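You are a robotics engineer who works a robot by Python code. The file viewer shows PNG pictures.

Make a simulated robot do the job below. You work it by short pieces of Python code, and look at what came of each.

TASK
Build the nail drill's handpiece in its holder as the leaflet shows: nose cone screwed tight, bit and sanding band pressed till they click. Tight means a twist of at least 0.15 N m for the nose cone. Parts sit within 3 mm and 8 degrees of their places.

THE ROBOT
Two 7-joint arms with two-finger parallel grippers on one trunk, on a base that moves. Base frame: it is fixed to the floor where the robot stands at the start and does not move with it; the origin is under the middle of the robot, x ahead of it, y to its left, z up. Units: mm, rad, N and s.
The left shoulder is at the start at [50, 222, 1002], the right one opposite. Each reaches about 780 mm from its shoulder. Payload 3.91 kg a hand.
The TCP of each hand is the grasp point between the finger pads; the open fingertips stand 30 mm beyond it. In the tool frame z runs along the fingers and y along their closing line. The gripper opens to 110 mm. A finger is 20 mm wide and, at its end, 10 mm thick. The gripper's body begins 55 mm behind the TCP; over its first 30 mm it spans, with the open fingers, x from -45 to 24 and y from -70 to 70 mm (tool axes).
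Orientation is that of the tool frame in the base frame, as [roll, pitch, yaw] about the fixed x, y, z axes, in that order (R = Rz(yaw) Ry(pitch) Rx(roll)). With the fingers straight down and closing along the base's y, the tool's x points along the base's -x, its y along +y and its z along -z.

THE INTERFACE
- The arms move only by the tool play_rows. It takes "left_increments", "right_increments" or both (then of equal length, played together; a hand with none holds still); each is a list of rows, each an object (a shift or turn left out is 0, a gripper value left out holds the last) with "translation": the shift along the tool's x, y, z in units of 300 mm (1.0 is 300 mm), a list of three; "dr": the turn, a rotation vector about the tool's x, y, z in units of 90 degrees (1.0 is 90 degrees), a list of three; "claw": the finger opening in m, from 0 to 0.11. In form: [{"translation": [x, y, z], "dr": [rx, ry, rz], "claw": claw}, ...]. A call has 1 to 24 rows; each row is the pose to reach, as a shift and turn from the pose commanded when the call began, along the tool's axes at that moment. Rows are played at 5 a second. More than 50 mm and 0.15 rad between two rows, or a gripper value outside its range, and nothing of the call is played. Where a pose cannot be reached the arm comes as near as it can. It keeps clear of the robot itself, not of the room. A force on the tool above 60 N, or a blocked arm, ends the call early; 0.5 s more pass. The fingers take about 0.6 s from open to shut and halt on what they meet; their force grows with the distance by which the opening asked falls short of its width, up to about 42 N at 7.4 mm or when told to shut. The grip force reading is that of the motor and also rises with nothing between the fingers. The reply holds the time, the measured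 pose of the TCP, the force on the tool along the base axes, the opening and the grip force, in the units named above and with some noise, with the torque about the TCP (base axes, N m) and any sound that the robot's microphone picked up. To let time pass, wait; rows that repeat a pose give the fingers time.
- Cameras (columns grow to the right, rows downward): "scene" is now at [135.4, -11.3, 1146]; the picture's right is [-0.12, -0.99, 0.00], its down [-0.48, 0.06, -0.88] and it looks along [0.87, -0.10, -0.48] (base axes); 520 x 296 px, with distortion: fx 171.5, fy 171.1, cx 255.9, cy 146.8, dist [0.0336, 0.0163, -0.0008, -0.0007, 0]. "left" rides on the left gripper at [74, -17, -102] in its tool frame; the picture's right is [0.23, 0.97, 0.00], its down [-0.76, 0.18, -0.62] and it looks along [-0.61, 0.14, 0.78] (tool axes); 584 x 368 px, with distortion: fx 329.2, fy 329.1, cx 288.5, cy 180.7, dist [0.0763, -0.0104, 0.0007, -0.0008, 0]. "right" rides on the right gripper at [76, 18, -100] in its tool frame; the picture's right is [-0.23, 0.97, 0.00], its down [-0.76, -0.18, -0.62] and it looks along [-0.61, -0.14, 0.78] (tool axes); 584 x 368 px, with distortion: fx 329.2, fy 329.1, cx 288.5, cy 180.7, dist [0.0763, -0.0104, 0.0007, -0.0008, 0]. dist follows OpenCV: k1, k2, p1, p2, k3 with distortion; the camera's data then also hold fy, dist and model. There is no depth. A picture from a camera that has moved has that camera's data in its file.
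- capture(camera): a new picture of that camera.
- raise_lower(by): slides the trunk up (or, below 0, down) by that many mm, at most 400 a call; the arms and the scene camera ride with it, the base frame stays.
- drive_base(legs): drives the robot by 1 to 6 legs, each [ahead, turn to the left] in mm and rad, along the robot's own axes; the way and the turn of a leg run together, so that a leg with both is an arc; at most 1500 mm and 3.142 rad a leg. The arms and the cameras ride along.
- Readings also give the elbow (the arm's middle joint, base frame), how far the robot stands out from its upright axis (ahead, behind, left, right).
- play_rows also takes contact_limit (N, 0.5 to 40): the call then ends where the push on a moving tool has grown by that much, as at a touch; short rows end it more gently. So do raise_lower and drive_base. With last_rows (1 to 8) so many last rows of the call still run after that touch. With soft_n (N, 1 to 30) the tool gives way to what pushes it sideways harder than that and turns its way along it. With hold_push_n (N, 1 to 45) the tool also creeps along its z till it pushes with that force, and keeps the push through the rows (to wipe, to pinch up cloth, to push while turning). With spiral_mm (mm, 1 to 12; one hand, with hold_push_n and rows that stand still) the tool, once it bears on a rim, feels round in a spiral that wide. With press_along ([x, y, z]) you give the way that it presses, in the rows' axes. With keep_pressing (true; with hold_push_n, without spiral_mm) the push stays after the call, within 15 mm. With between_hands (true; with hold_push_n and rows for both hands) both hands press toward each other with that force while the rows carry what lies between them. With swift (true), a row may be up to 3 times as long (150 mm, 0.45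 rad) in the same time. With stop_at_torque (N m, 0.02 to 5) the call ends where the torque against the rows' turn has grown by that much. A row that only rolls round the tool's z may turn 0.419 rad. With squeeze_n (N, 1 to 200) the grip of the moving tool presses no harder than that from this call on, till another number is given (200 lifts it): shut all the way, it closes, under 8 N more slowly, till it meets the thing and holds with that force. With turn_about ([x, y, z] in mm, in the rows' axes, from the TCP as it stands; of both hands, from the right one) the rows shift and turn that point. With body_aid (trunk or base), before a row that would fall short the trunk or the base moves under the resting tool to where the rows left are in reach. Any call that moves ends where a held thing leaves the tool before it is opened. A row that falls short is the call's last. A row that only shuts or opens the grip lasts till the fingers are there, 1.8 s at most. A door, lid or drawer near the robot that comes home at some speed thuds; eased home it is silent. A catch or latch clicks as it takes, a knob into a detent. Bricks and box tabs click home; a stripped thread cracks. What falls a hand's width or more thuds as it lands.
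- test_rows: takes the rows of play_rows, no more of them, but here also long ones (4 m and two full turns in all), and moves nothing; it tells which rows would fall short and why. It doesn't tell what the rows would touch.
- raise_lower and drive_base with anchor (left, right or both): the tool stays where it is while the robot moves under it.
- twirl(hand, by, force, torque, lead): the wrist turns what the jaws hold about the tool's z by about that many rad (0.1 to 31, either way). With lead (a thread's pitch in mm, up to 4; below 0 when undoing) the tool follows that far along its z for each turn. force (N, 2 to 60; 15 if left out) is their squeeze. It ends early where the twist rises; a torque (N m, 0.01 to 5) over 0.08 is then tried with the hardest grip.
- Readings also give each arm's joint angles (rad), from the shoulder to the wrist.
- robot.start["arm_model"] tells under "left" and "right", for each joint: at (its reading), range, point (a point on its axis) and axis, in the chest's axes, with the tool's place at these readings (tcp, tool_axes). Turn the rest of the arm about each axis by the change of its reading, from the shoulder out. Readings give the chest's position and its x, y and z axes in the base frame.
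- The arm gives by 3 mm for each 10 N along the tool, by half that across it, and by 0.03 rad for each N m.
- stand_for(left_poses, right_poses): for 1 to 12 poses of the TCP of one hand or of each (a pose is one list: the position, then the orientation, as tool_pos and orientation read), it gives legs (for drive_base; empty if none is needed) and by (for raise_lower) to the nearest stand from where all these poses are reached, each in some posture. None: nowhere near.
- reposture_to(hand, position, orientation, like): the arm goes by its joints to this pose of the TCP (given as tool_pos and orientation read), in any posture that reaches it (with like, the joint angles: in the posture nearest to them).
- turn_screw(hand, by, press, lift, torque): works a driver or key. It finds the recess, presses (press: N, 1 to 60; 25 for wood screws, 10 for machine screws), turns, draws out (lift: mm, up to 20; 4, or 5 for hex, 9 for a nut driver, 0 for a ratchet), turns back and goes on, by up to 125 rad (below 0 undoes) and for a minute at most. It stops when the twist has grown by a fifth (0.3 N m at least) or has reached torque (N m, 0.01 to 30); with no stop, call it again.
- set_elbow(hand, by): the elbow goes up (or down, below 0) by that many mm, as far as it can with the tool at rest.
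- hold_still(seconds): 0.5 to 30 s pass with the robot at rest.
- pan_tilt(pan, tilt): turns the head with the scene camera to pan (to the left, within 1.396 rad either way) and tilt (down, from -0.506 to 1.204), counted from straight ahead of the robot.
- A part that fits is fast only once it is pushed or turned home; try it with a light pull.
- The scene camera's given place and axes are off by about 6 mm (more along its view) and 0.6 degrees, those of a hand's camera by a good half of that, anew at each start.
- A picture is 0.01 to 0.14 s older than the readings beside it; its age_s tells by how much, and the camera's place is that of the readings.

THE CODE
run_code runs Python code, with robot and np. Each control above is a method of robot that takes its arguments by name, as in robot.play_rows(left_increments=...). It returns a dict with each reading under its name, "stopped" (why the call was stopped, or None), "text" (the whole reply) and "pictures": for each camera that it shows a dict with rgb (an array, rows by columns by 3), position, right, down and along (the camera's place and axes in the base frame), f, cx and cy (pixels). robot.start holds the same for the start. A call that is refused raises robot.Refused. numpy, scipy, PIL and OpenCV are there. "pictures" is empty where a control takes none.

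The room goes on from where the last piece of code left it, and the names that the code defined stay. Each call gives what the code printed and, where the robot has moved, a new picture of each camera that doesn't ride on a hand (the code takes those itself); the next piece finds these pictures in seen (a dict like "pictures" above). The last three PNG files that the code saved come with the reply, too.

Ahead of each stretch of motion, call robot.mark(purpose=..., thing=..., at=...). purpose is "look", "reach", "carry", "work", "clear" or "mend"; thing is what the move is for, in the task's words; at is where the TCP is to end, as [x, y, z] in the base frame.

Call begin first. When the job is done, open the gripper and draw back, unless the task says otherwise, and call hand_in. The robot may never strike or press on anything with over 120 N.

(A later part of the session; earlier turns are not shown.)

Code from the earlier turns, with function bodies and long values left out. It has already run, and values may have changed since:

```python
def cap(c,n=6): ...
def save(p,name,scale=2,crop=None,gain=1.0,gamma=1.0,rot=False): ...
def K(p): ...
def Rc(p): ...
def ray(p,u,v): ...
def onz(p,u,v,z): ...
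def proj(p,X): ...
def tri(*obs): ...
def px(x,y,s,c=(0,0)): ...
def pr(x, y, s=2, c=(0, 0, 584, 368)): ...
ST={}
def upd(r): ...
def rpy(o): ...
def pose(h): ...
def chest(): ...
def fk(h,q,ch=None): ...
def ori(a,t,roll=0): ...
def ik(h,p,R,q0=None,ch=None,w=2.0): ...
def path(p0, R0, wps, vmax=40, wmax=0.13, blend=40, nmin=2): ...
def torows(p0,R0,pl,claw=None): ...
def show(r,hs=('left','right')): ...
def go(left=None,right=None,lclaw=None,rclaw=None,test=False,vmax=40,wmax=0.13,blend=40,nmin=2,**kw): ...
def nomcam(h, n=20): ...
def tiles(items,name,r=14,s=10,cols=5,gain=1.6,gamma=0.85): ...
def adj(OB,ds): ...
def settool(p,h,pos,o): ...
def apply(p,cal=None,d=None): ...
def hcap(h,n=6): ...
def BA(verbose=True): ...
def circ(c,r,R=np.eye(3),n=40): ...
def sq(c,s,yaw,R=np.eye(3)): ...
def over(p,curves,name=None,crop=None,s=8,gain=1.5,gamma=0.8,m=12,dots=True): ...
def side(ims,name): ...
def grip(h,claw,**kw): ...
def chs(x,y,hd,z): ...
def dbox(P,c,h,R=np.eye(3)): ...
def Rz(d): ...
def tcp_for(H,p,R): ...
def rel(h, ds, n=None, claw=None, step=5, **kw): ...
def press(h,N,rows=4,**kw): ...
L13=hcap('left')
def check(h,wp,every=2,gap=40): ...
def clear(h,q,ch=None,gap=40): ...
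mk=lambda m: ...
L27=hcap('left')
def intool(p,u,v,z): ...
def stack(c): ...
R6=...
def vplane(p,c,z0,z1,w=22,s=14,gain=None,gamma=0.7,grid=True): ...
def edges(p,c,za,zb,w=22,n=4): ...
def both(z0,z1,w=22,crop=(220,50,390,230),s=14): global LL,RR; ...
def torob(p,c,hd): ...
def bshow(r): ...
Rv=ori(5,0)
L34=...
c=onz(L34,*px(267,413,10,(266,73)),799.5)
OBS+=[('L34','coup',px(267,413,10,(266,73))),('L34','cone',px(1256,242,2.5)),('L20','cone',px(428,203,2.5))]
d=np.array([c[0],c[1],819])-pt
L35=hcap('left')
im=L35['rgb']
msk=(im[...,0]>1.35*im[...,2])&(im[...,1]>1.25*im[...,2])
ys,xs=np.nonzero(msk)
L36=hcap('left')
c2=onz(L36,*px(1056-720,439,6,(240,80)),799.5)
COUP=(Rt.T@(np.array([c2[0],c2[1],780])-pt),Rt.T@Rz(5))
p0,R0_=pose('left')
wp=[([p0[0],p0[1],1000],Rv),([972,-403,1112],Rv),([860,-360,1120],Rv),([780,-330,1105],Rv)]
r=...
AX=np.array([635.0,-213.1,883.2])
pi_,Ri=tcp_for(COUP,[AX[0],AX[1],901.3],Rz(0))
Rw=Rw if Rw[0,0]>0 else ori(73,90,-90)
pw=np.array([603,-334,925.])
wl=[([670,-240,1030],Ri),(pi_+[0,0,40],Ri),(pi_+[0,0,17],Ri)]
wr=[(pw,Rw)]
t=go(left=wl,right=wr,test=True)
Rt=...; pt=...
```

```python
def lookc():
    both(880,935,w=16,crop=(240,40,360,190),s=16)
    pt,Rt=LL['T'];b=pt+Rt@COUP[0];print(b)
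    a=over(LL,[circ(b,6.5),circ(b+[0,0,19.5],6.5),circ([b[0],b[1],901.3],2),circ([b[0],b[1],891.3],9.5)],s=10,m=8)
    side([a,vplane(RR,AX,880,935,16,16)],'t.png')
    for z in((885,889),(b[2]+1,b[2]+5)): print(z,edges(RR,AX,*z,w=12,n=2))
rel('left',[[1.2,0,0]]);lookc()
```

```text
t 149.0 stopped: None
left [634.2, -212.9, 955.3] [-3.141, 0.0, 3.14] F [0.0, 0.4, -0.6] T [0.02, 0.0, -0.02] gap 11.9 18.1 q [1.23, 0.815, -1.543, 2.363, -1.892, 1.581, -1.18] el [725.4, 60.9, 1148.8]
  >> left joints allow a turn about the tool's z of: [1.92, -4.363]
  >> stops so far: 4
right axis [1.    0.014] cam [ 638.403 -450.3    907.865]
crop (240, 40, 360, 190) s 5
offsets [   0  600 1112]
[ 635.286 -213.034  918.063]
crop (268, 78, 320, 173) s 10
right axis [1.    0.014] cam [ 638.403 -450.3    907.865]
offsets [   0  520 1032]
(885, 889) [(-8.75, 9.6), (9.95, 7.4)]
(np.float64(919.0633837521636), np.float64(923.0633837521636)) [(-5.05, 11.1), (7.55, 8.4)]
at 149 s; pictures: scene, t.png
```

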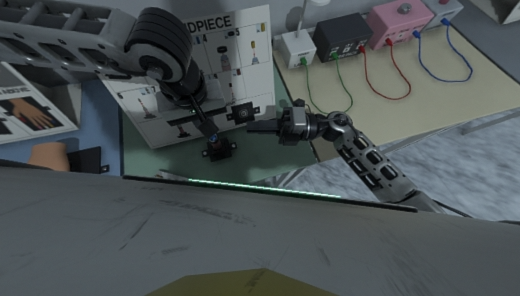

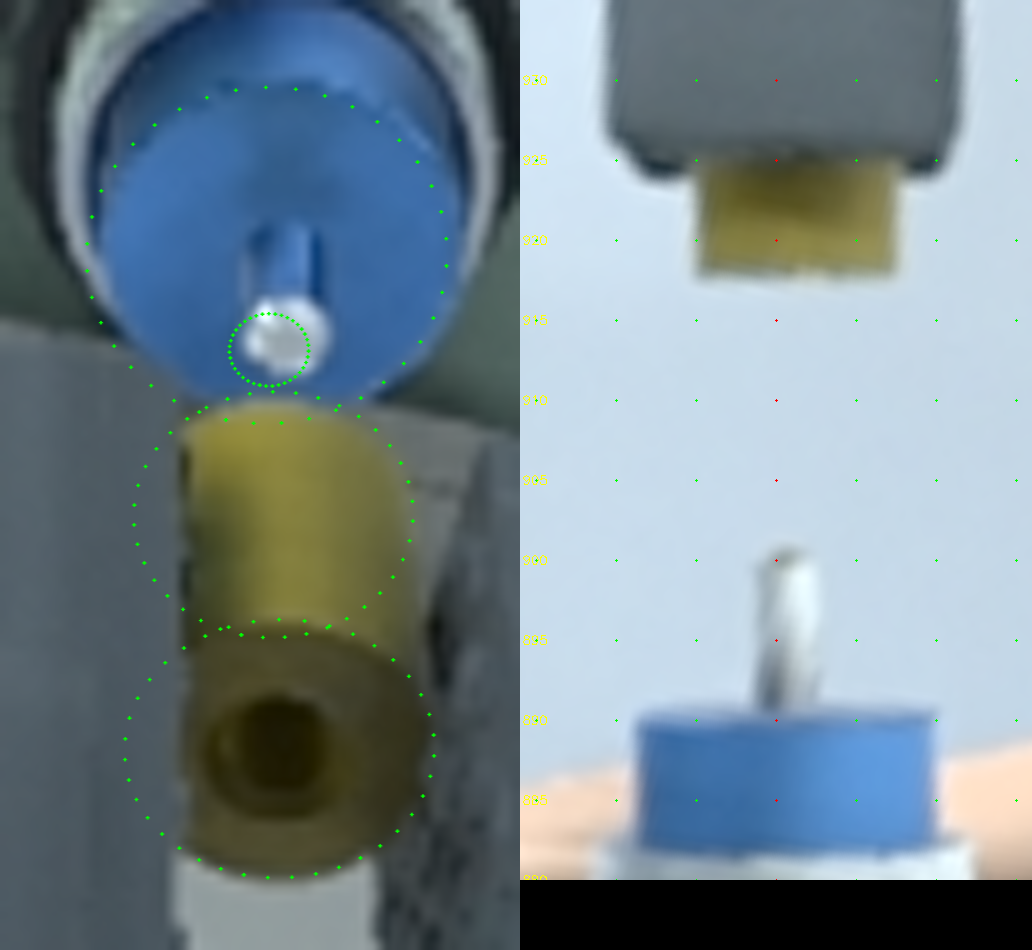

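```python
rel('left',[[-.2,.7,0]]);lookc()
```

```text
t 149.3 stopped: None
left [634.7, -212.1, 954.6] [-3.141, 0.0, 3.14] F [0.2, -0.2, -0.3] T [-0.01, 0.02, -0.04] gap 11.9 17.5 q [1.23, 0.815, -1.543, 2.367, -1.894, 1.581, -1.178] el [725.4, 60.9, 1148.8]
  >> left joints allow a turn about the tool's z of: [1.92, -4.363]
  >> stops so far: 4
right axis [1.    0.014] cam [ 638.403 -450.3    907.824]
crop (240, 40, 360, 190) s 5
offsets [   0  600 1112]
[ 634.998 -212.682  917.444]
crop (268, 78, 320, 173) s 10
right axis [1.    0.014] cam [ 638.403 -450.3    907.824]
offsets [   0  520 1032]
(885, 889) [(-8.65, 9.0), (10.05, 7.7)]
(np.float64(918.4437728989977), np.float64(922.4437728989977)) [(-5.65, 10.9), (7.05, 7.9)]
at 149 s; pictures: scene, t.png
```

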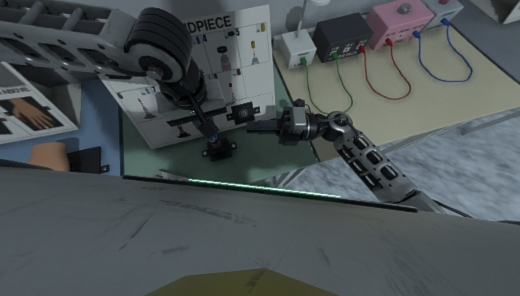

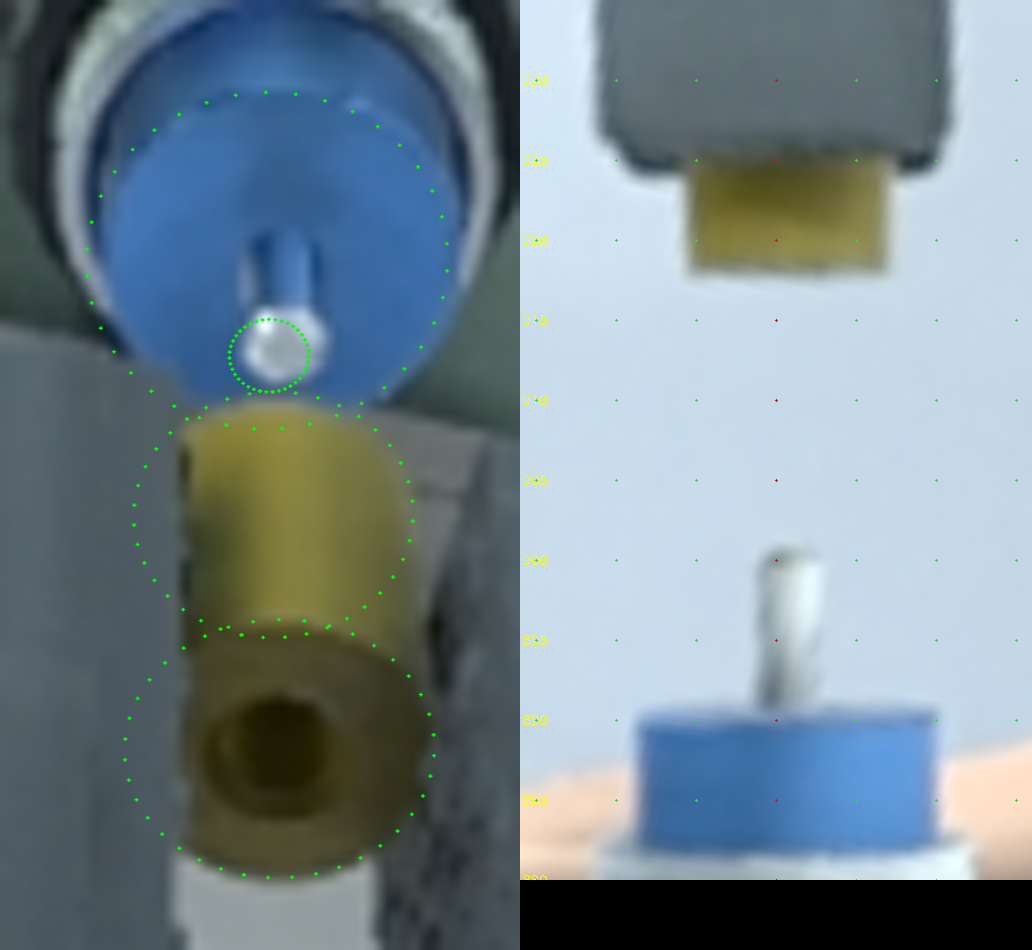

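```python
r=upd(robot.raise_lower(by=-29.5,contact_limit=4));show(r,['left'])
both(875,930,w=16,crop=(240,70,360,200),s=16)
```

```text
t 152.0 stopped: the force on the tool changed by as much as was asked; the commanded pose is now the measured one
left [634.0, -212.3, 927.6] [-3.141, 0.002, 3.14] F [-0.2, -0.2, 0.8] T [0.03, 0.01, 0.01] gap 11.8 18.4 q [1.248, 0.815, -1.553, 2.37, -1.883, 1.576, -1.173] el [727.3, 62.0, 1122.5]
  >> stops so far: 4
  >> stopped: the force on the tool changed by as much as was asked; the commanded pose is now the measured one
right axis [1.    0.013] cam [ 637.973 -450.298  878.715]
crop (240, 70, 360, 200) s 5
offsets [   0  600 1112]
at 152 s; pictures: scene, t.png
```

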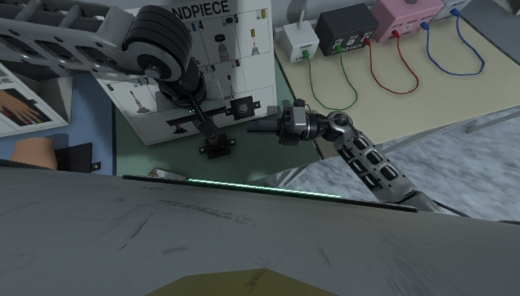

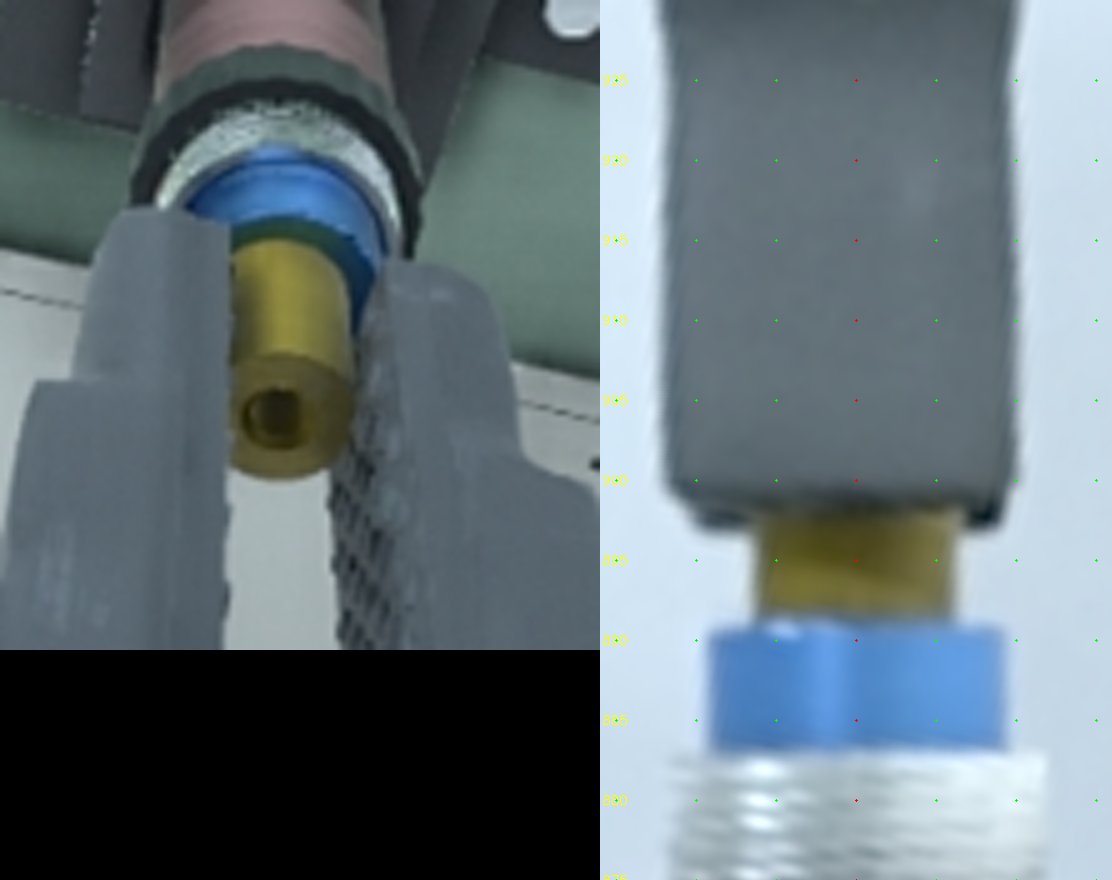

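```python
robot.mark(purpose='clear',thing='coupling',at=[634,-212,960])
grip('left',32)
r=upd(robot.raise_lower(by=33));bshow(r)
both(875,930,w=16,crop=(240,40,360,170),s=16);R10=RR;L38=LL
g={'sp':tri((L13,*px(1336-982,960-62,4,(250,0))),(R6,*px(953,200,2.5)))[0],'bit':tri((L13,*px(1336-1022,960-137,4,(250,0))),(R6,*px(992,237,2.5)))[0],'band':tri((L13,*px(1336-1058,960-208,4,(250,0))),(R6,*px(1035,275,2.5)))[0]}
print(g)
cv=[circ(v,3) for v in g.values()]+[np.array([v,v-[0,0,30]]) for v in g.values()]
side([over(p,cv,s=6) for p in(L13,L27,L38)],'l.png')
side([vplane(R6,g['bit'],790,845,w=40,s=9),vplane(R10,g['bit'],790,845,w=40,s=9)],'r.png')
```

```text
t 152.5 stopped: None
left [634.0, -212.3, 927.6] [-3.141, 0.002, 3.14] F [0.0, -0.3, 0.7] T [0.04, 0.01, 0.0] gap 32.1 0.1 q [1.248, 0.815, -1.553, 2.37, -1.883, 1.576, -1.173] el [727.3, 62.0, 1122.5]
  >> left_mean force: [0.0, -0.2, 0.12]
  >> right_mean force: [-0.25, -0.29, -0.21]
  >> left joints allow a turn about the tool's z of: [1.92, -4.363]
  >> stops so far: 4
None [633.7, -213.1, 959.8] [602.1, -334.2, 928.2] ['time: 153.6', 'trunk travel left (down, up): [-467.0, 16.0]', 'robot x, y, heading: [320.6, -222.4, -0.419]', 'stands out: [416.0, 293.0, 484.0, 413.0]', 'chest position: [321.3, -222.6, 1225.1]', 'chest axes: [[0.9135, -0.4068, 0.0], [0.4068, 0.9135, 0.0], [0.0, 0.0, 1.0]]', 'head pan, tilt: [0.101, 1.201]', 'stops so far: 4']
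right axis [1.    0.011] cam [ 637.508 -450.768  912.402]
crop (240, 40, 360, 170) s 5
offsets [   0  600 1112]
{'sp': array([590.635, -33.756, 832.327]), 'bit': array([573.454, -61.419, 822.336]), 'band': array([557.644, -85.822, 812.208])}
crop (305, 162, 352, 237) s 6
crop (373, 144, 435, 253) s 6
crop (489, 0, 584, 69) s 6
offsets [   0  282  654 1224]
right axis [0.992 0.123] cam [ 621.75  -450.619  904.216]
right axis [0.987 0.162] cam [ 637.508 -450.768  912.402]
offsets [   0  720 1440]
at 154 s; pictures: scene, t.png, l.png, r.png
```

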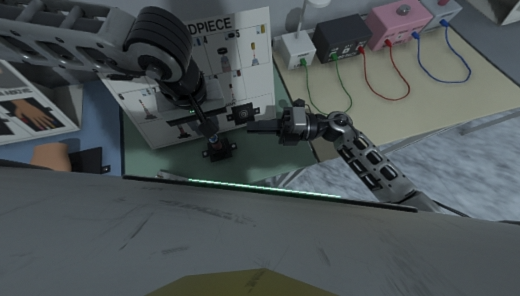

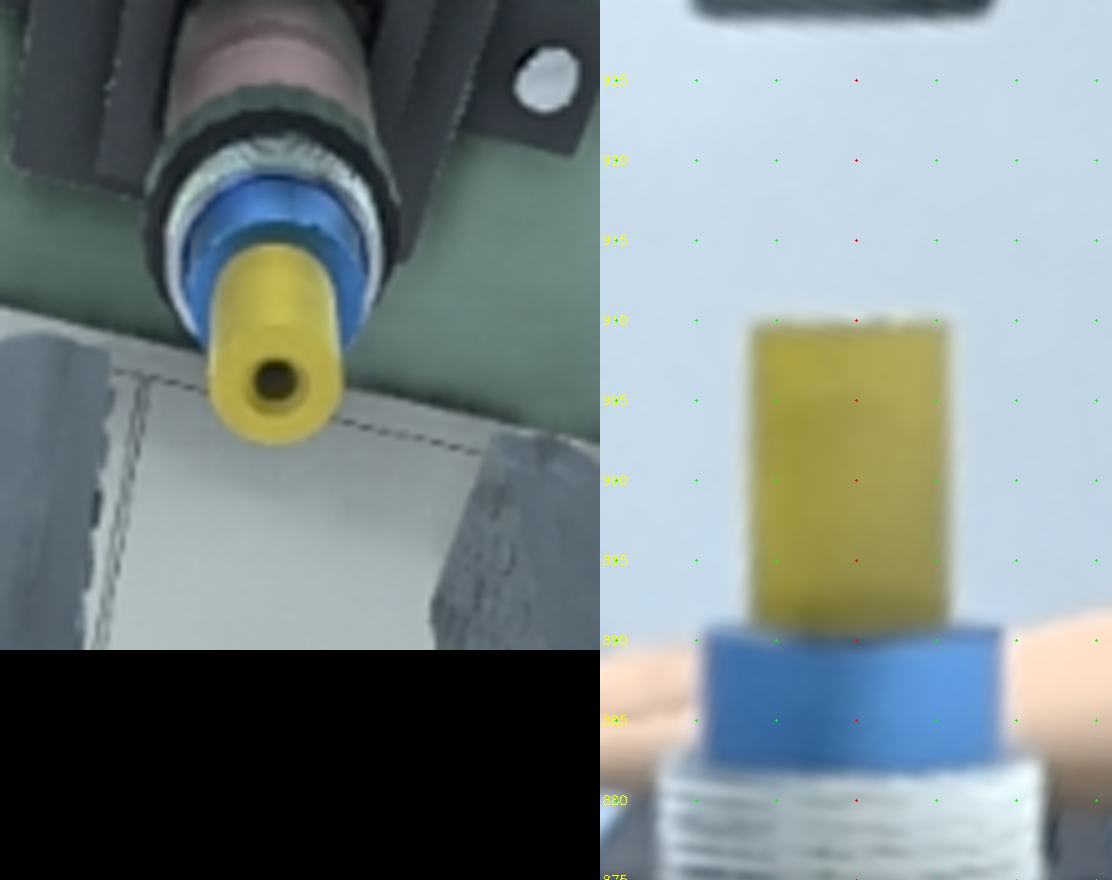

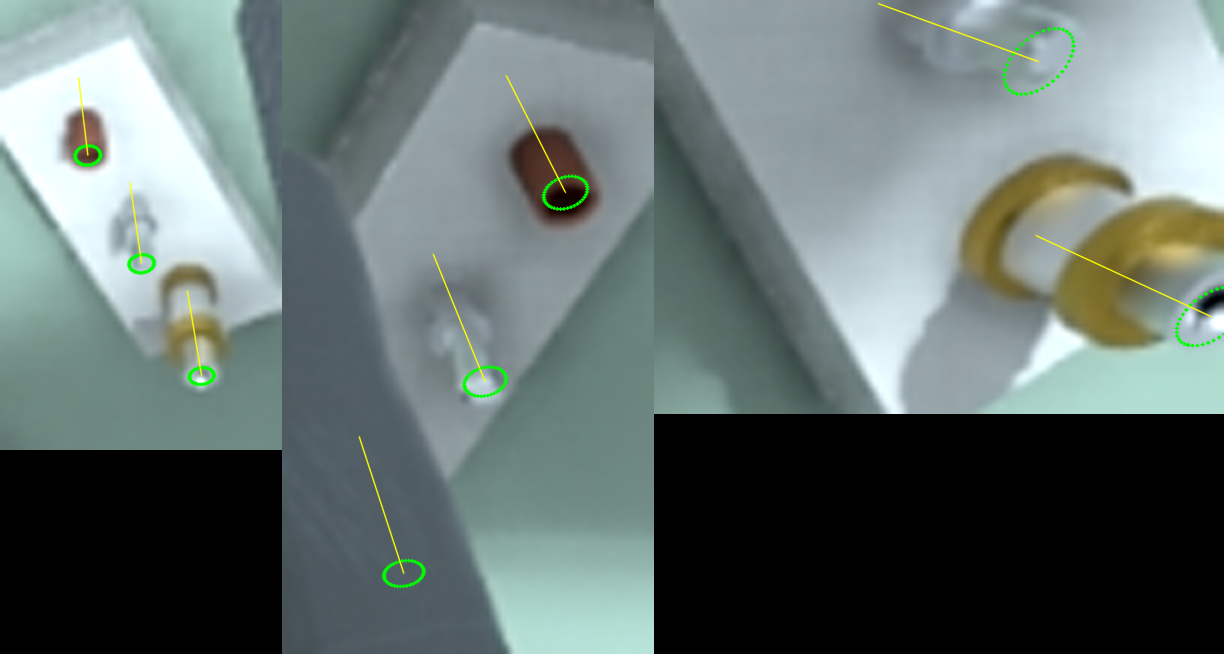

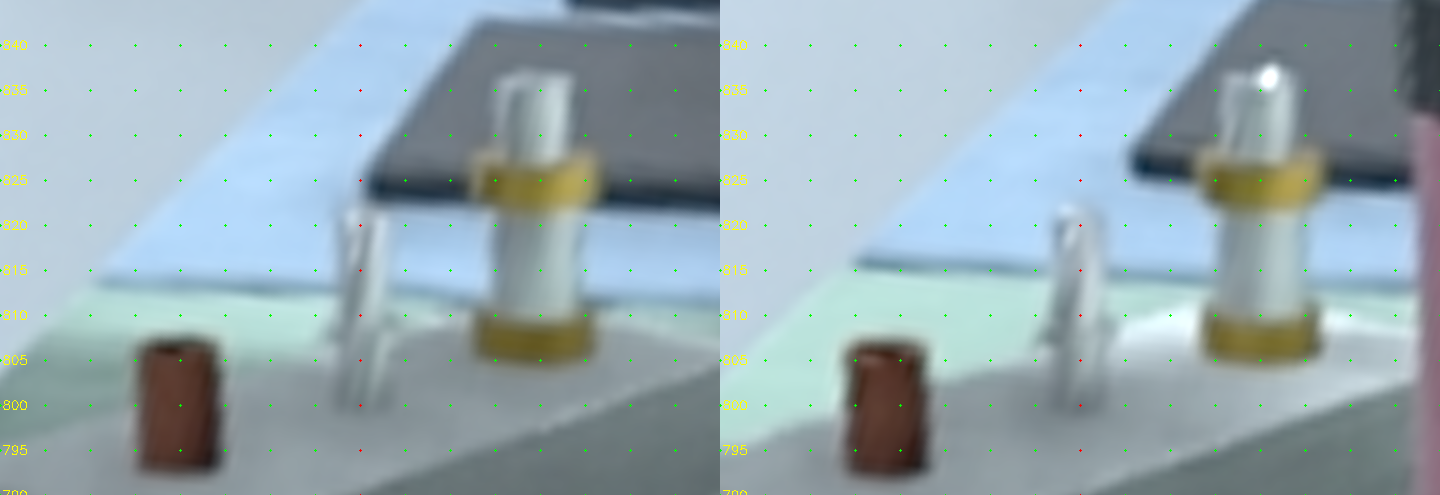

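```python
SP=g['sp'].copy();Rv=ori(58,0)
wp=[([640,-130,935],ori(35,0)),([SP[0]+15,SP[1]-10,880],Rv),([SP[0],SP[1],866],Rv),([SP[0],SP[1],831],Rv)]
t=go(left=wp,test=True)
check('left',wp,every=2)
```

```text
12 left hand would fall short: row 8, 9 (row 8: joint 4 at its end (1 is at the shoulder); short by 32.0 mm and 0.122 rad; another posture of the arm reaches the last pose; with body_aid the robot looks for a place from which the rows are in reach)
[ 635. -196.  955.] [ 1.22  0.88 -1.56  2.4  -1.91  1.56 -1.08] 0.0 [ 722.   79. 1155.] {'leaf': 111, 'lamp': 339, 'box': 382, 'wall': 293}
[ 637. -163.  945.] [ 1.17  1.02 -1.57  2.45 -1.97  1.52 -0.92] 0.0 [ 701.  118. 1158.] {'leaf': 97, 'lamp': 374, 'box': 409, 'wall': 313}
[ 636. -129.  932.] [ 1.11  1.17 -1.59  2.49 -2.04  1.45 -0.77] 0.0 [ 676.  154. 1164.] {'leaf': 87, 'lamp': 408, 'box': 438, 'wall': 339}
[625. -92. 911.] [ 1.02  1.31 -1.64  2.51 -2.15  1.35 -0.66] 3.7 [ 646.  185. 1174.] {'leaf': 78, 'lamp': 441, 'box': 462, 'wall': 355}
[608. -56. 886.] [ 0.92  1.43 -1.72  2.51 -2.3   1.21 -0.56] 5.8 [ 618.  208. 1186.] {'leaf': 77, 'lamp': 471, 'box': 495, 'wall': 369}
[592. -35. 854.] [ 0.81  1.47 -1.8   2.49 -2.48  1.1  -0.45] 0.0 [ 607.  215. 1188.] {'leaf': 79, 'lamp': 495, 'box': 514, 'wall': 389}
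[591. -34. 831.] [ 0.78  1.42 -1.83  2.42 -2.54  1.06 -0.42] 0.0 [ 614.  209. 1175.] {'leaf': 70, 'lamp': 497, 'box': 511, 'wall': 391}
at 154 s; pictures: scene
```

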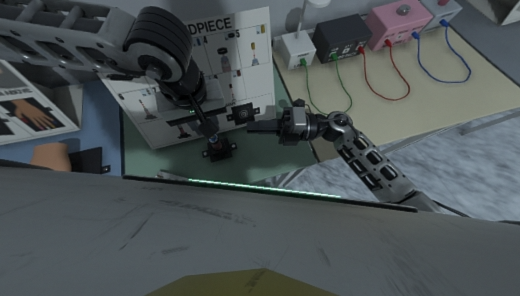

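```python
robot.mark(purpose='reach',thing='spindle',at=[SP[0],SP[1],831])
r=upd(robot.drive_base(legs=[[0,0.27]],anchor='right'));bshow(r)
wp=[([SP[0]+4,SP[1]-8,900],Rv),([SP[0],SP[1],868],Rv)]
t=go(left=wp,test=True)
if not r['stopped'] and 'every row' in t['text']:
    go(left=wp,vmax=30,blend=15)
    L39=hcap('left');R11=hcap('right')
    spm=lambda c:[circ(c,4.5),circ(c-[0,0,9],7.5),circ(c-[0,0,14],7.5),circ(c-[0,0,28],7.5),circ(c-[0,0,33],7.5)]
    side([over(L39,spm(SP),crop=(240,0,360,170),s=6),vplane(R11,SP,790,860,w=30,s=12)],'t.png')
```

```text
None [621.5, -130.4, 961.4] [603.7, -335.5, 928.1] ['time: 156.7', 'trunk travel left (down, up): [-466.0, 16.0]', 'robot x, y, heading: [320.5, -225.9, -0.151]', 'stands out: [379.0, 293.0, 484.0, 461.0]', 'chest position: [321.3, -222.7, 1225.2]', 'chest axes: [[0.9882, -0.1533, 0.0], [0.1533, 0.9882, 0.0001], [0.0, -0.0001, 1.0]]', 'head pan, tilt: [0.101, 1.201]', 'stops so far: 4']
9 every row is in reach
t 159.0 stopped: None
left [589.5, -33.7, 865.9] [-3.141, -0.001, -2.128] F [0.9, 0.2, -0.8] T [0.0, -0.05, 0.01] gap 32.1 0.2 q [0.915, 1.185, -1.655, 2.395, -2.265, 1.307, -0.658] el [545.8, 237.6, 1139.8]
  >> left joints allow a turn about the tool's z of: [2.443, -3.84]
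  >> stops so far: 4
crop (240, 0, 360, 170) s 6
right axis [0.994 0.113] cam [ 638.028 -451.697  912.723]
offsets [   0  720 1440]
at 159 s; pictures: scene, t.png
```

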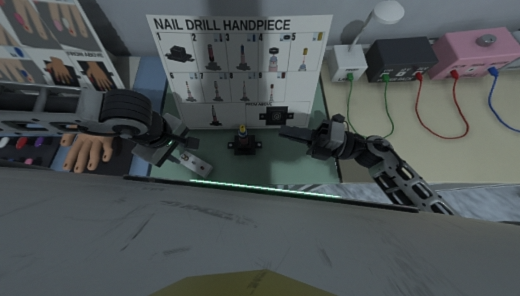

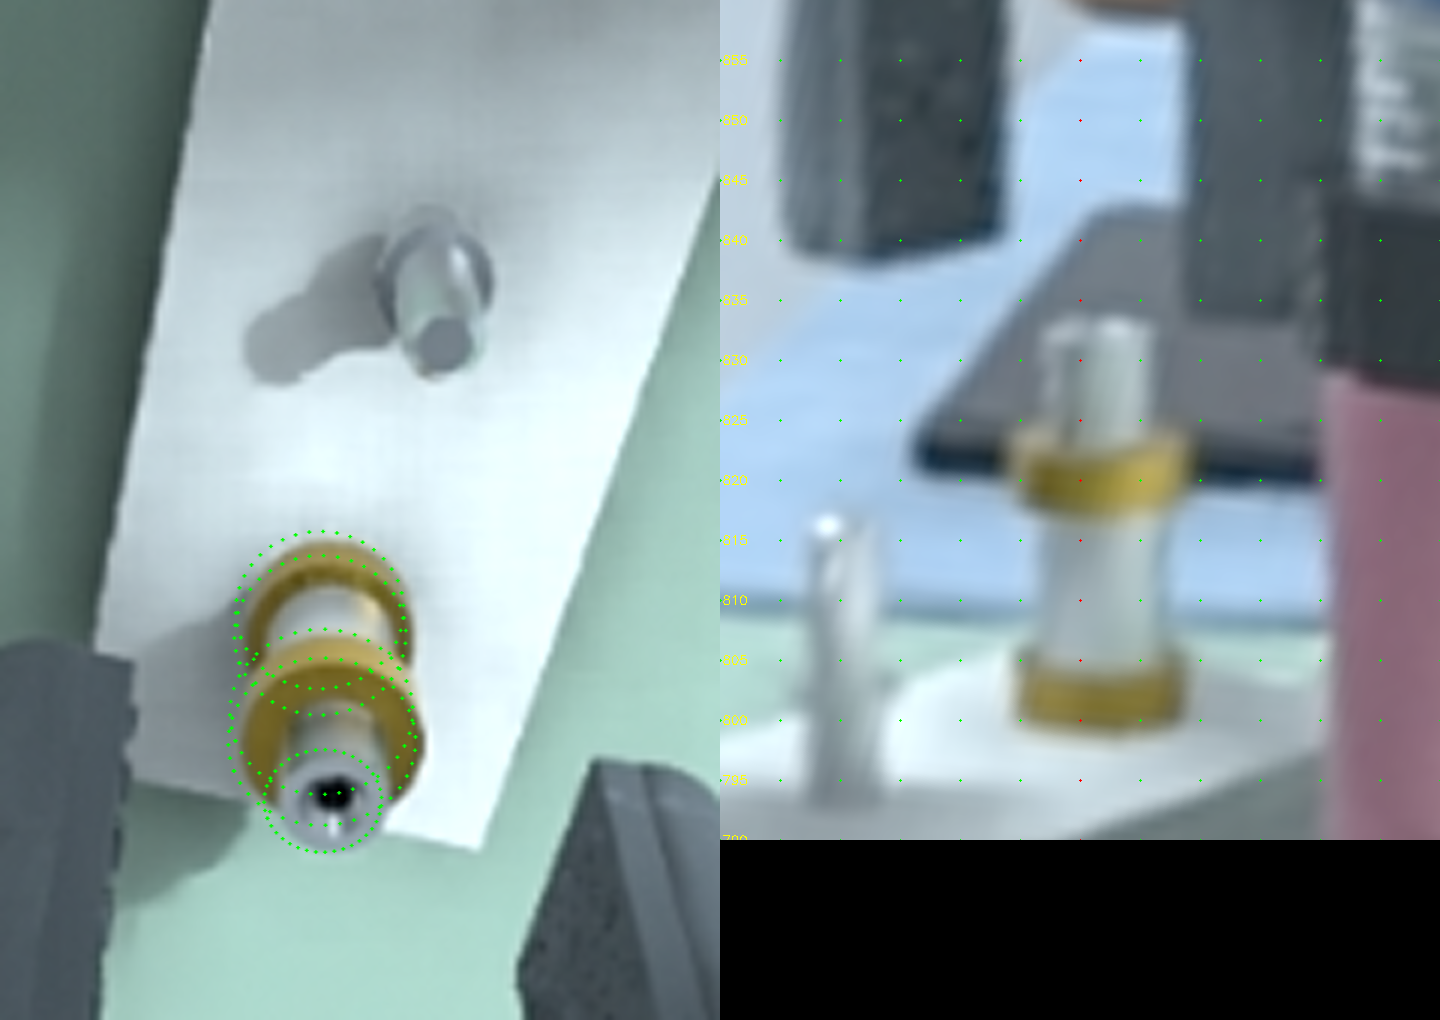

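```python
c=onz(L39,*px(333,803,6,(240,0)),833);pt,Rt=L39['T'];print(c,pt)
BIT=onz(L39,*px(441,343,6,(240,0)),822.5);print(BIT)
d=np.array([c[0],c[1],833])-pt
r=rel('left',[d*[.6,.6,.2],d*[1,1,.55],d*[1,1,.85],d],n=1)
L40=hcap('left');R12=hcap('right');pt,Rt=L40['T'];print(pt)
side([over(L40,spm(np.array([pt[0],pt[1],833])),crop=(240,60,360,210),s=6),vplane(R12,SP,790,860,w=30,s=12)],'t.png')
```

```text
[589.79  -33.739 833.   ] [589.358 -34.151 866.538]
[572.907 -60.395 822.5  ]
t 160.2 stopped: None
left [591.1, -32.5, 833.5] [-3.141, -0.001, -2.128] F [-0.4, -0.2, 0.3] T [0.01, 0.0, 0.0] gap 32.1 0.0 q [0.853, 1.145, -1.684, 2.304, -2.34, 1.241, -0.663] el [548.1, 232.8, 1132.8]
  >> left joints allow a turn about the tool's z of: [2.618, -3.84]
  >> stops so far: 4
[590.77  -33.059 833.269]
crop (240, 60, 360, 210) s 6
right axis [0.994 0.113] cam [ 638.028 -451.657  912.766]
offsets [   0  720 1440]
at 160 s; pictures: scene, t.png
```

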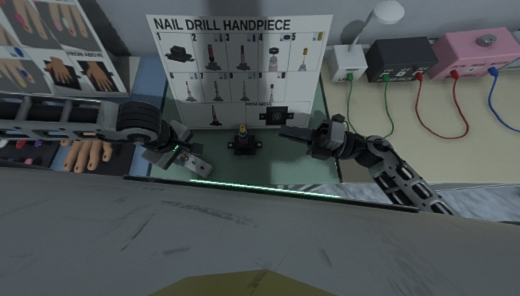

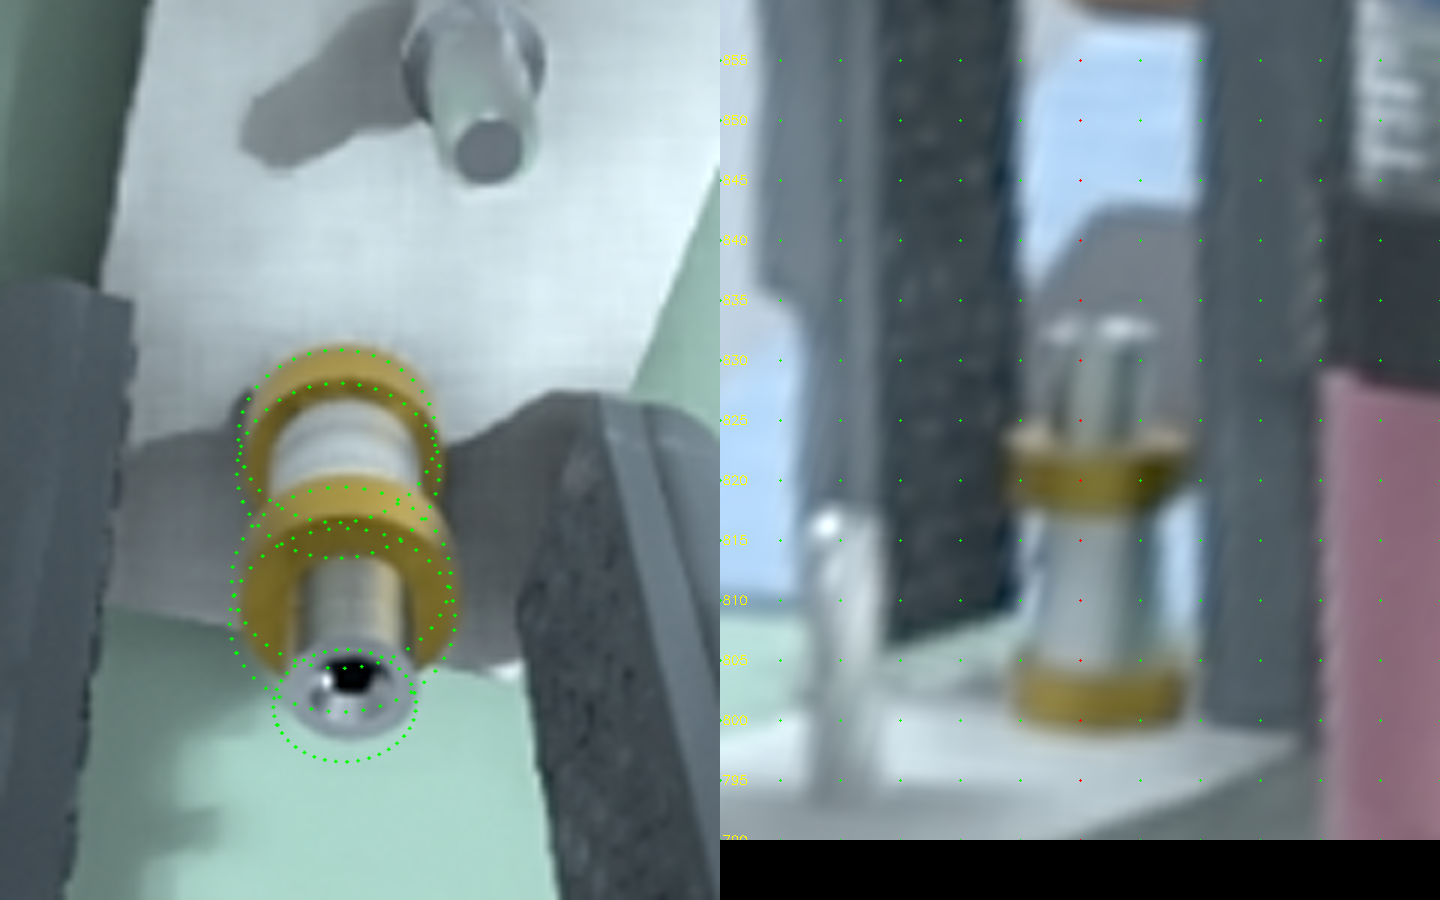

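```python
grip('left',0,squeeze_n=20)
L41=hcap('left')
robot.mark(purpose='carry',thing='spindle',at=[634,-213,943])
if 12<ST['left_finger_gap']<16.5:
    p0,R0_=pose('left');Ri=ori(0,0)
    wp=[(p0+[0,0,45],R0_),([620,-130,975],ori(20,0)),([634.2,-213,985],Ri),([634.2,-213,966],Ri)]
    go(left=wp,vmax=24,blend=12)
    both(895,950,w=16,crop=(240,40,360,200),s=16)
    side([vplane(RR,SP,790,860,w=50,s=8),over(L41,[],crop=(240,40,360,200),s=5)],'r.png')
```

```text
t 162.2 stopped: None
left [591.3, -32.6, 833.0] [-3.141, -0.001, -2.128] F [0.4, 0.4, 0.3] T [-0.01, 0.0, 0.01] gap 14.1 20.7 q [0.852, 1.143, -1.682, 2.302, -2.339, 1.239, -0.665] el [548.3, 231.9, 1127.8]
  >> left_mean force: [-0.07, 0.09, 0.06]
  >> right_mean force: [0.06, 0.04, -0.12]
  >> left joints allow a turn about the tool's z of: [2.618, -3.84]
  >> stops so far: 4
t 165.7 stopped: None
left [634.2, -215.6, 965.7] [3.136, 0.0, -3.138] F [0.9, 0.6, -0.3] T [0.0, -0.02, 0.0] gap 14.1 20.3 q [1.286, 0.487, -1.543, 2.147, -1.838, 1.621, -1.335] el [685.0, 67.6, 1148.9]
  >> left joints allow a turn about the tool's z of: [1.745, -4.363]
  >> stops so far: 4
right axis [1.    0.013] cam [ 638.124 -451.758  912.725]
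crop (240, 40, 360, 200) s 5
offsets [   0  600 1112]
right axis [0.994 0.113] cam [ 638.124 -451.758  912.725]
crop (240, 40, 360, 200) s 5
offsets [   0  800 1400]
at 166 s; pictures: scene, t.png, r.png
```

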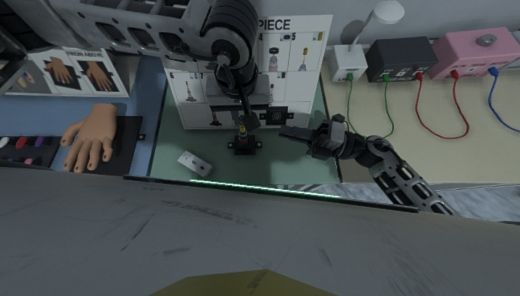

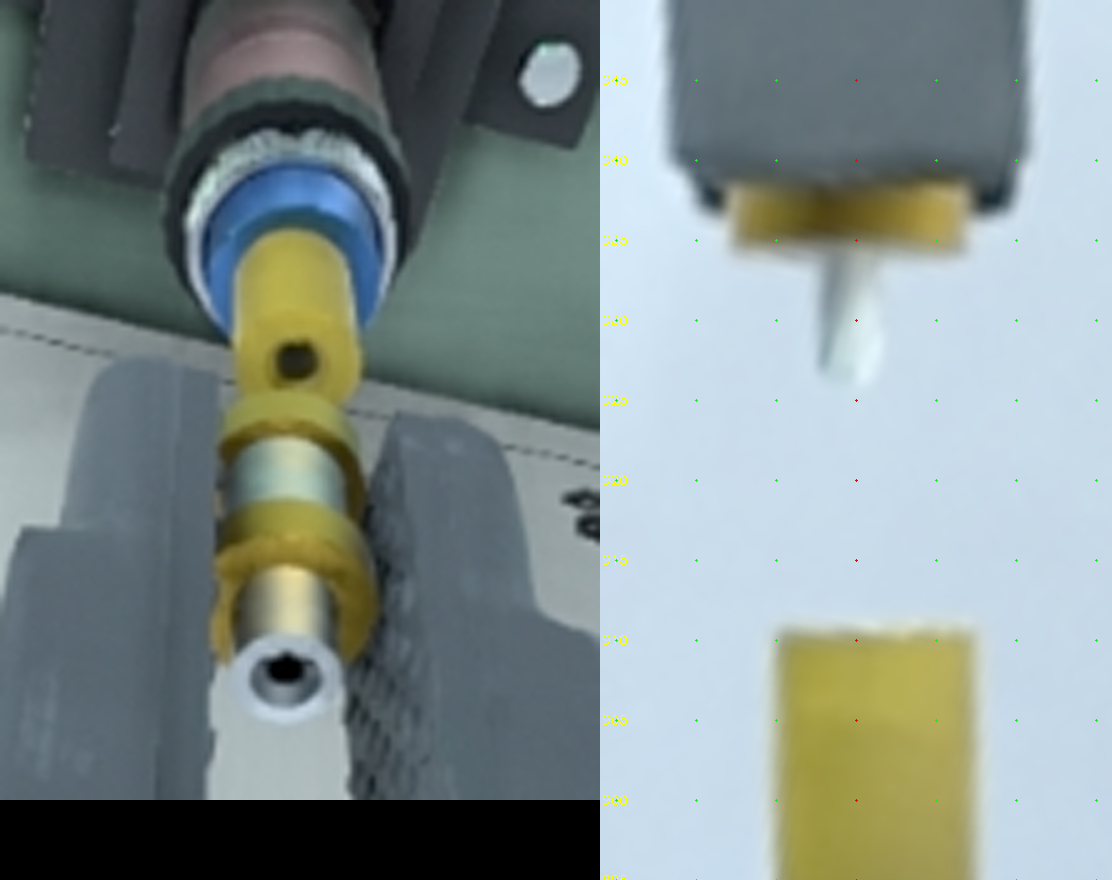

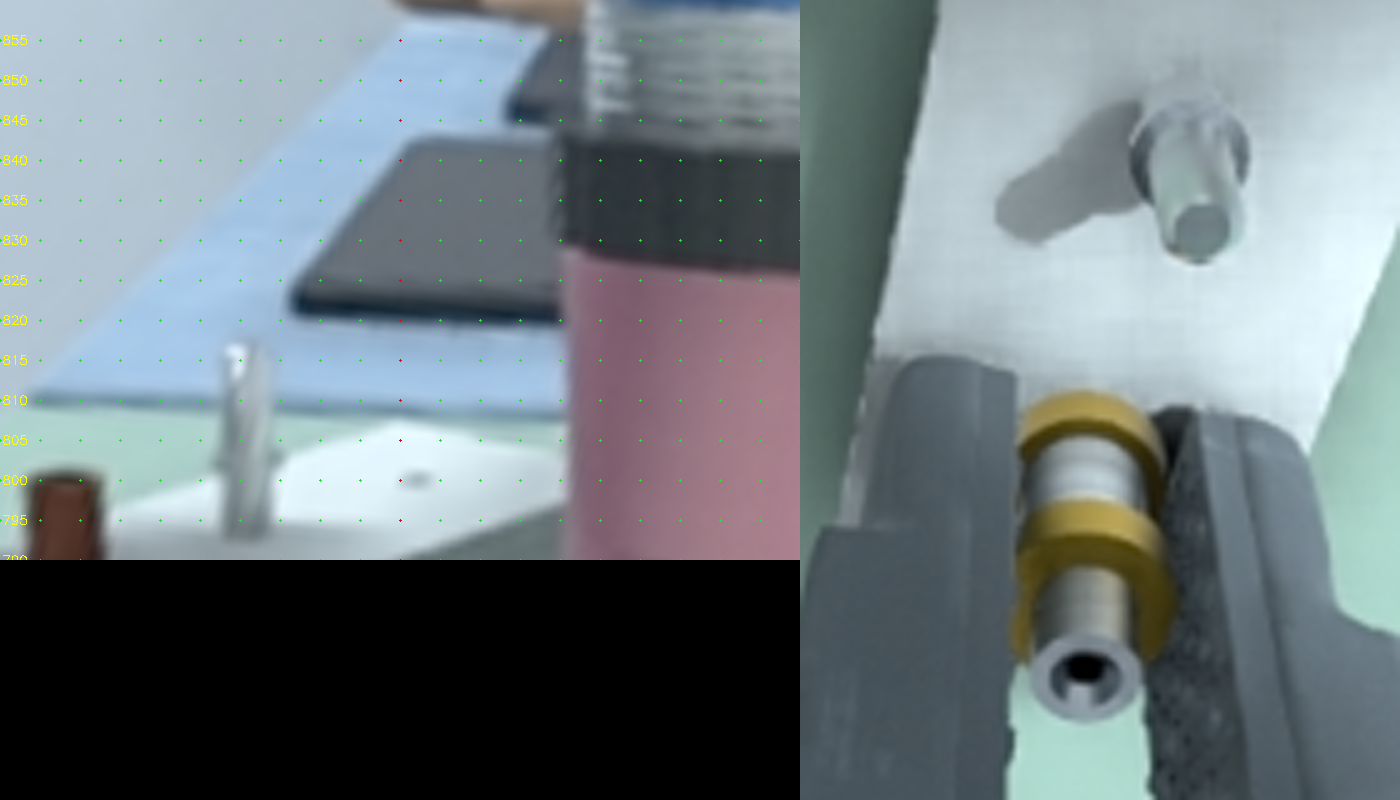

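```python
def yoff(p,uv_t,uv_h,zh,dx):
    # y shift that brings the held axis (pixel uv_h at tool depth zh) over the target pixel, given the x shift from the side view
    pt,Rt=p['T'];h=onz(p,*uv_h,pt[2]-zh);o,d=ray(p,*uv_t);X=o+d*(h[0]+dx-o[0])/d[0];return round(X[1]-h[1],2),round(X[2],1)
print(yoff(LL,px(296,362,5,(240,40)),px(286,678,5,(240,40)),1,1.65))
rel('left',[[1.5,1.9,0]])
both(895,950,w=16,crop=(240,40,360,200),s=16)
for z in((903,908),(935.5,937)): print(z,edges(RR,AX,*z,w=10,n=2))
```

```text
(np.float64(2.83), np.float64(909.0))
t 166.2 stopped: None
left [634.5, -212.8, 965.5] [3.136, 0.0, -3.137] F [-0.2, -0.2, 0.5] T [-0.06, 0.02, 0.01] gap 14.1 20.9 q [1.286, 0.497, -1.543, 2.15, -1.838, 1.62, -1.34] el [680.8, 71.6, 1147.8]
  >> left joints allow a turn about the tool's z of: [1.571, -4.538]
  >> stops so far: 4
right axis [1.    0.013] cam [ 638.068 -451.657  912.768]
crop (240, 40, 360, 200) s 5
offsets [   0  600 1112]
(903, 908) [(-5.15, 6.9), (7.45, 6.6)]
(935.5, 937) [(-8.85, 7.6), (7.95, 4.6)]
at 166 s; pictures: scene, t.png
```

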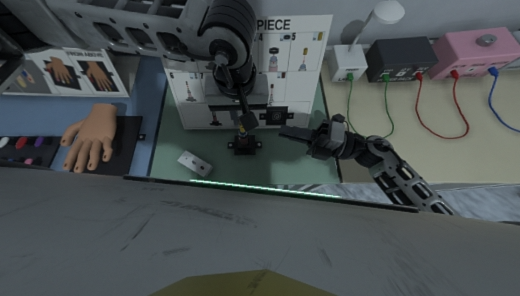

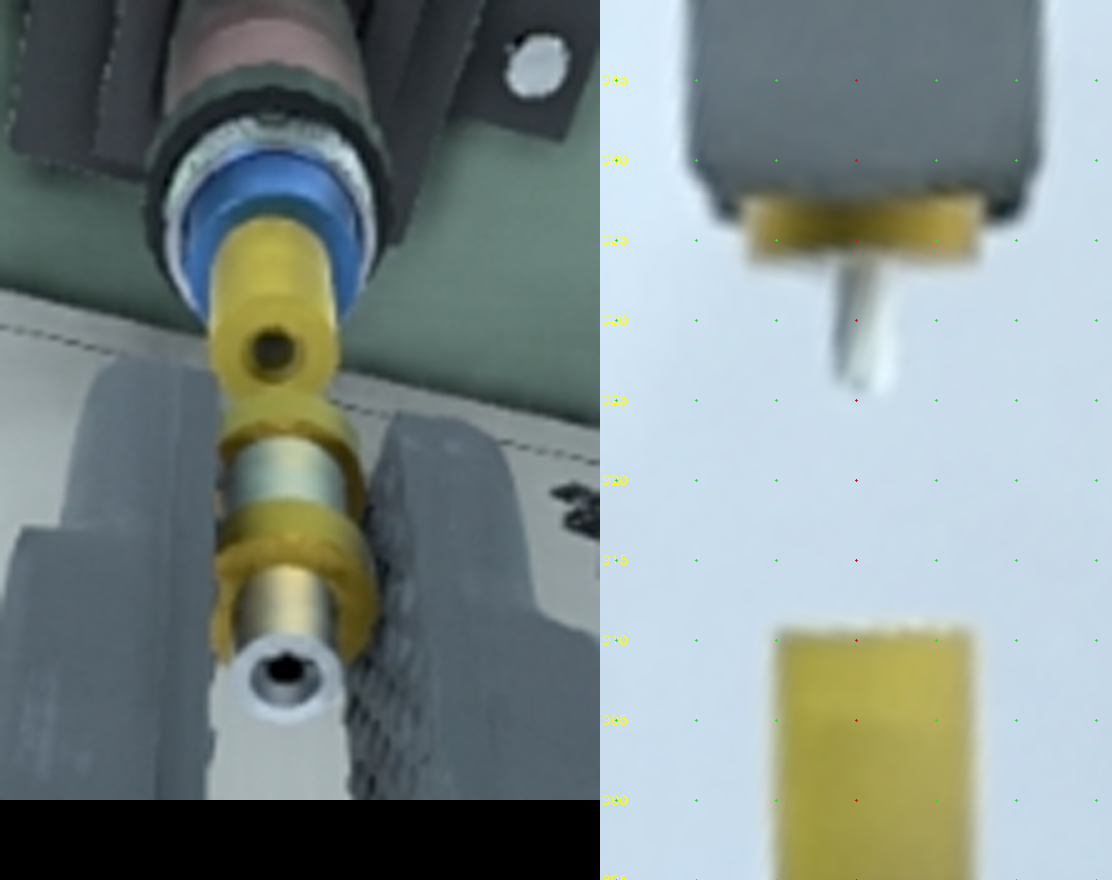

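```python
pt,Rt=LL['T'];h=onz(LL,*px(286,678,5,(240,40)),pt[2]-.5);print(Rt.T@(h-pt))
print(yoff(LL,px(272,353,5,(240,40)),px(286,678,5,(240,40)),.5,.75))
over(LL,[circ(h,4.3),circ(h-[0,0,8.5],7.3),circ(h-[0,0,13],7.3),circ(h-[0,0,27],7.3),circ(h-[0,0,31],7.3),circ([h[0]+.75,h[1],910],3.2),circ([h[0]+.75,h[1],910],6.4)],'l.png',s=11,m=8)
```

```text
[ 0.798 -0.25   0.499]
(np.float64(0.04), np.float64(910.6))
crop (269, 89, 322, 191) s 11
at 166 s; pictures: l.png
```

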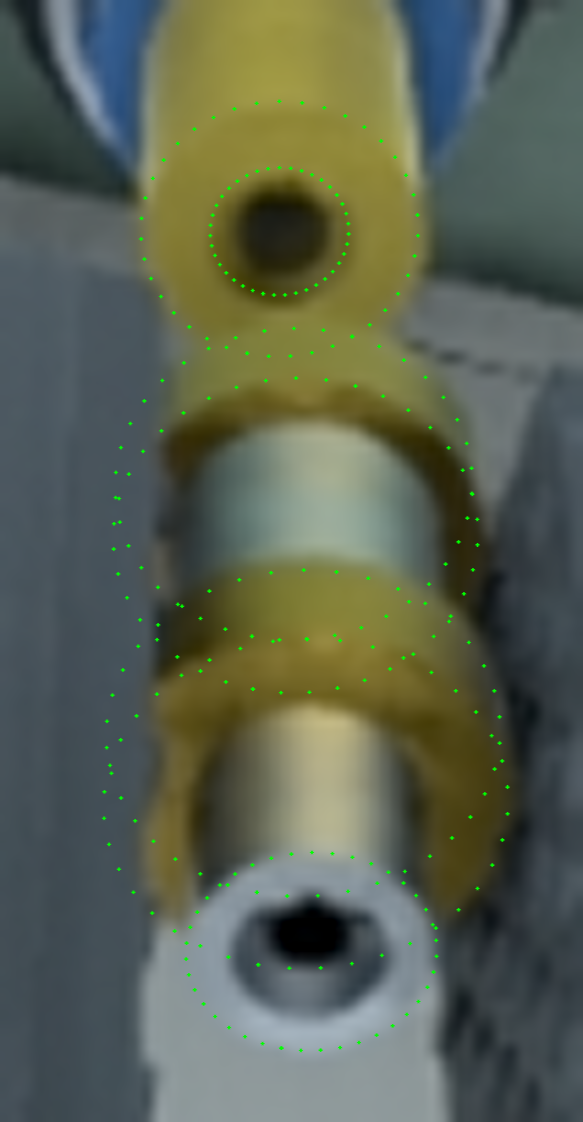

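```python
r=upd(robot.raise_lower(by=-25.5,contact_limit=4));show(r,['left'])
both(885,940,w=16,crop=(240,60,360,200),s=16)
```

```text
t 168.7 stopped: the force on the tool changed by as much as was asked; the commanded pose is now the measured one
left [634.5, -213.0, 943.3] [3.136, 0.0, -3.137] F [0.0, -0.6, 0.4] T [-0.02, 0.01, -0.03] gap 14.1 20.5 q [1.295, 0.496, -1.553, 2.149, -1.834, 1.611, -1.339] el [678.8, 71.4, 1125.6]
  >> stops so far: 4
  >> stopped: the force on the tool changed by as much as was asked; the commanded pose is now the measured one
right axis [1.    0.011] cam [ 637.691 -451.56   888.098]
crop (240, 60, 360, 200) s 5
offsets [   0  600 1112]
at 169 s; pictures: scene, t.png
```

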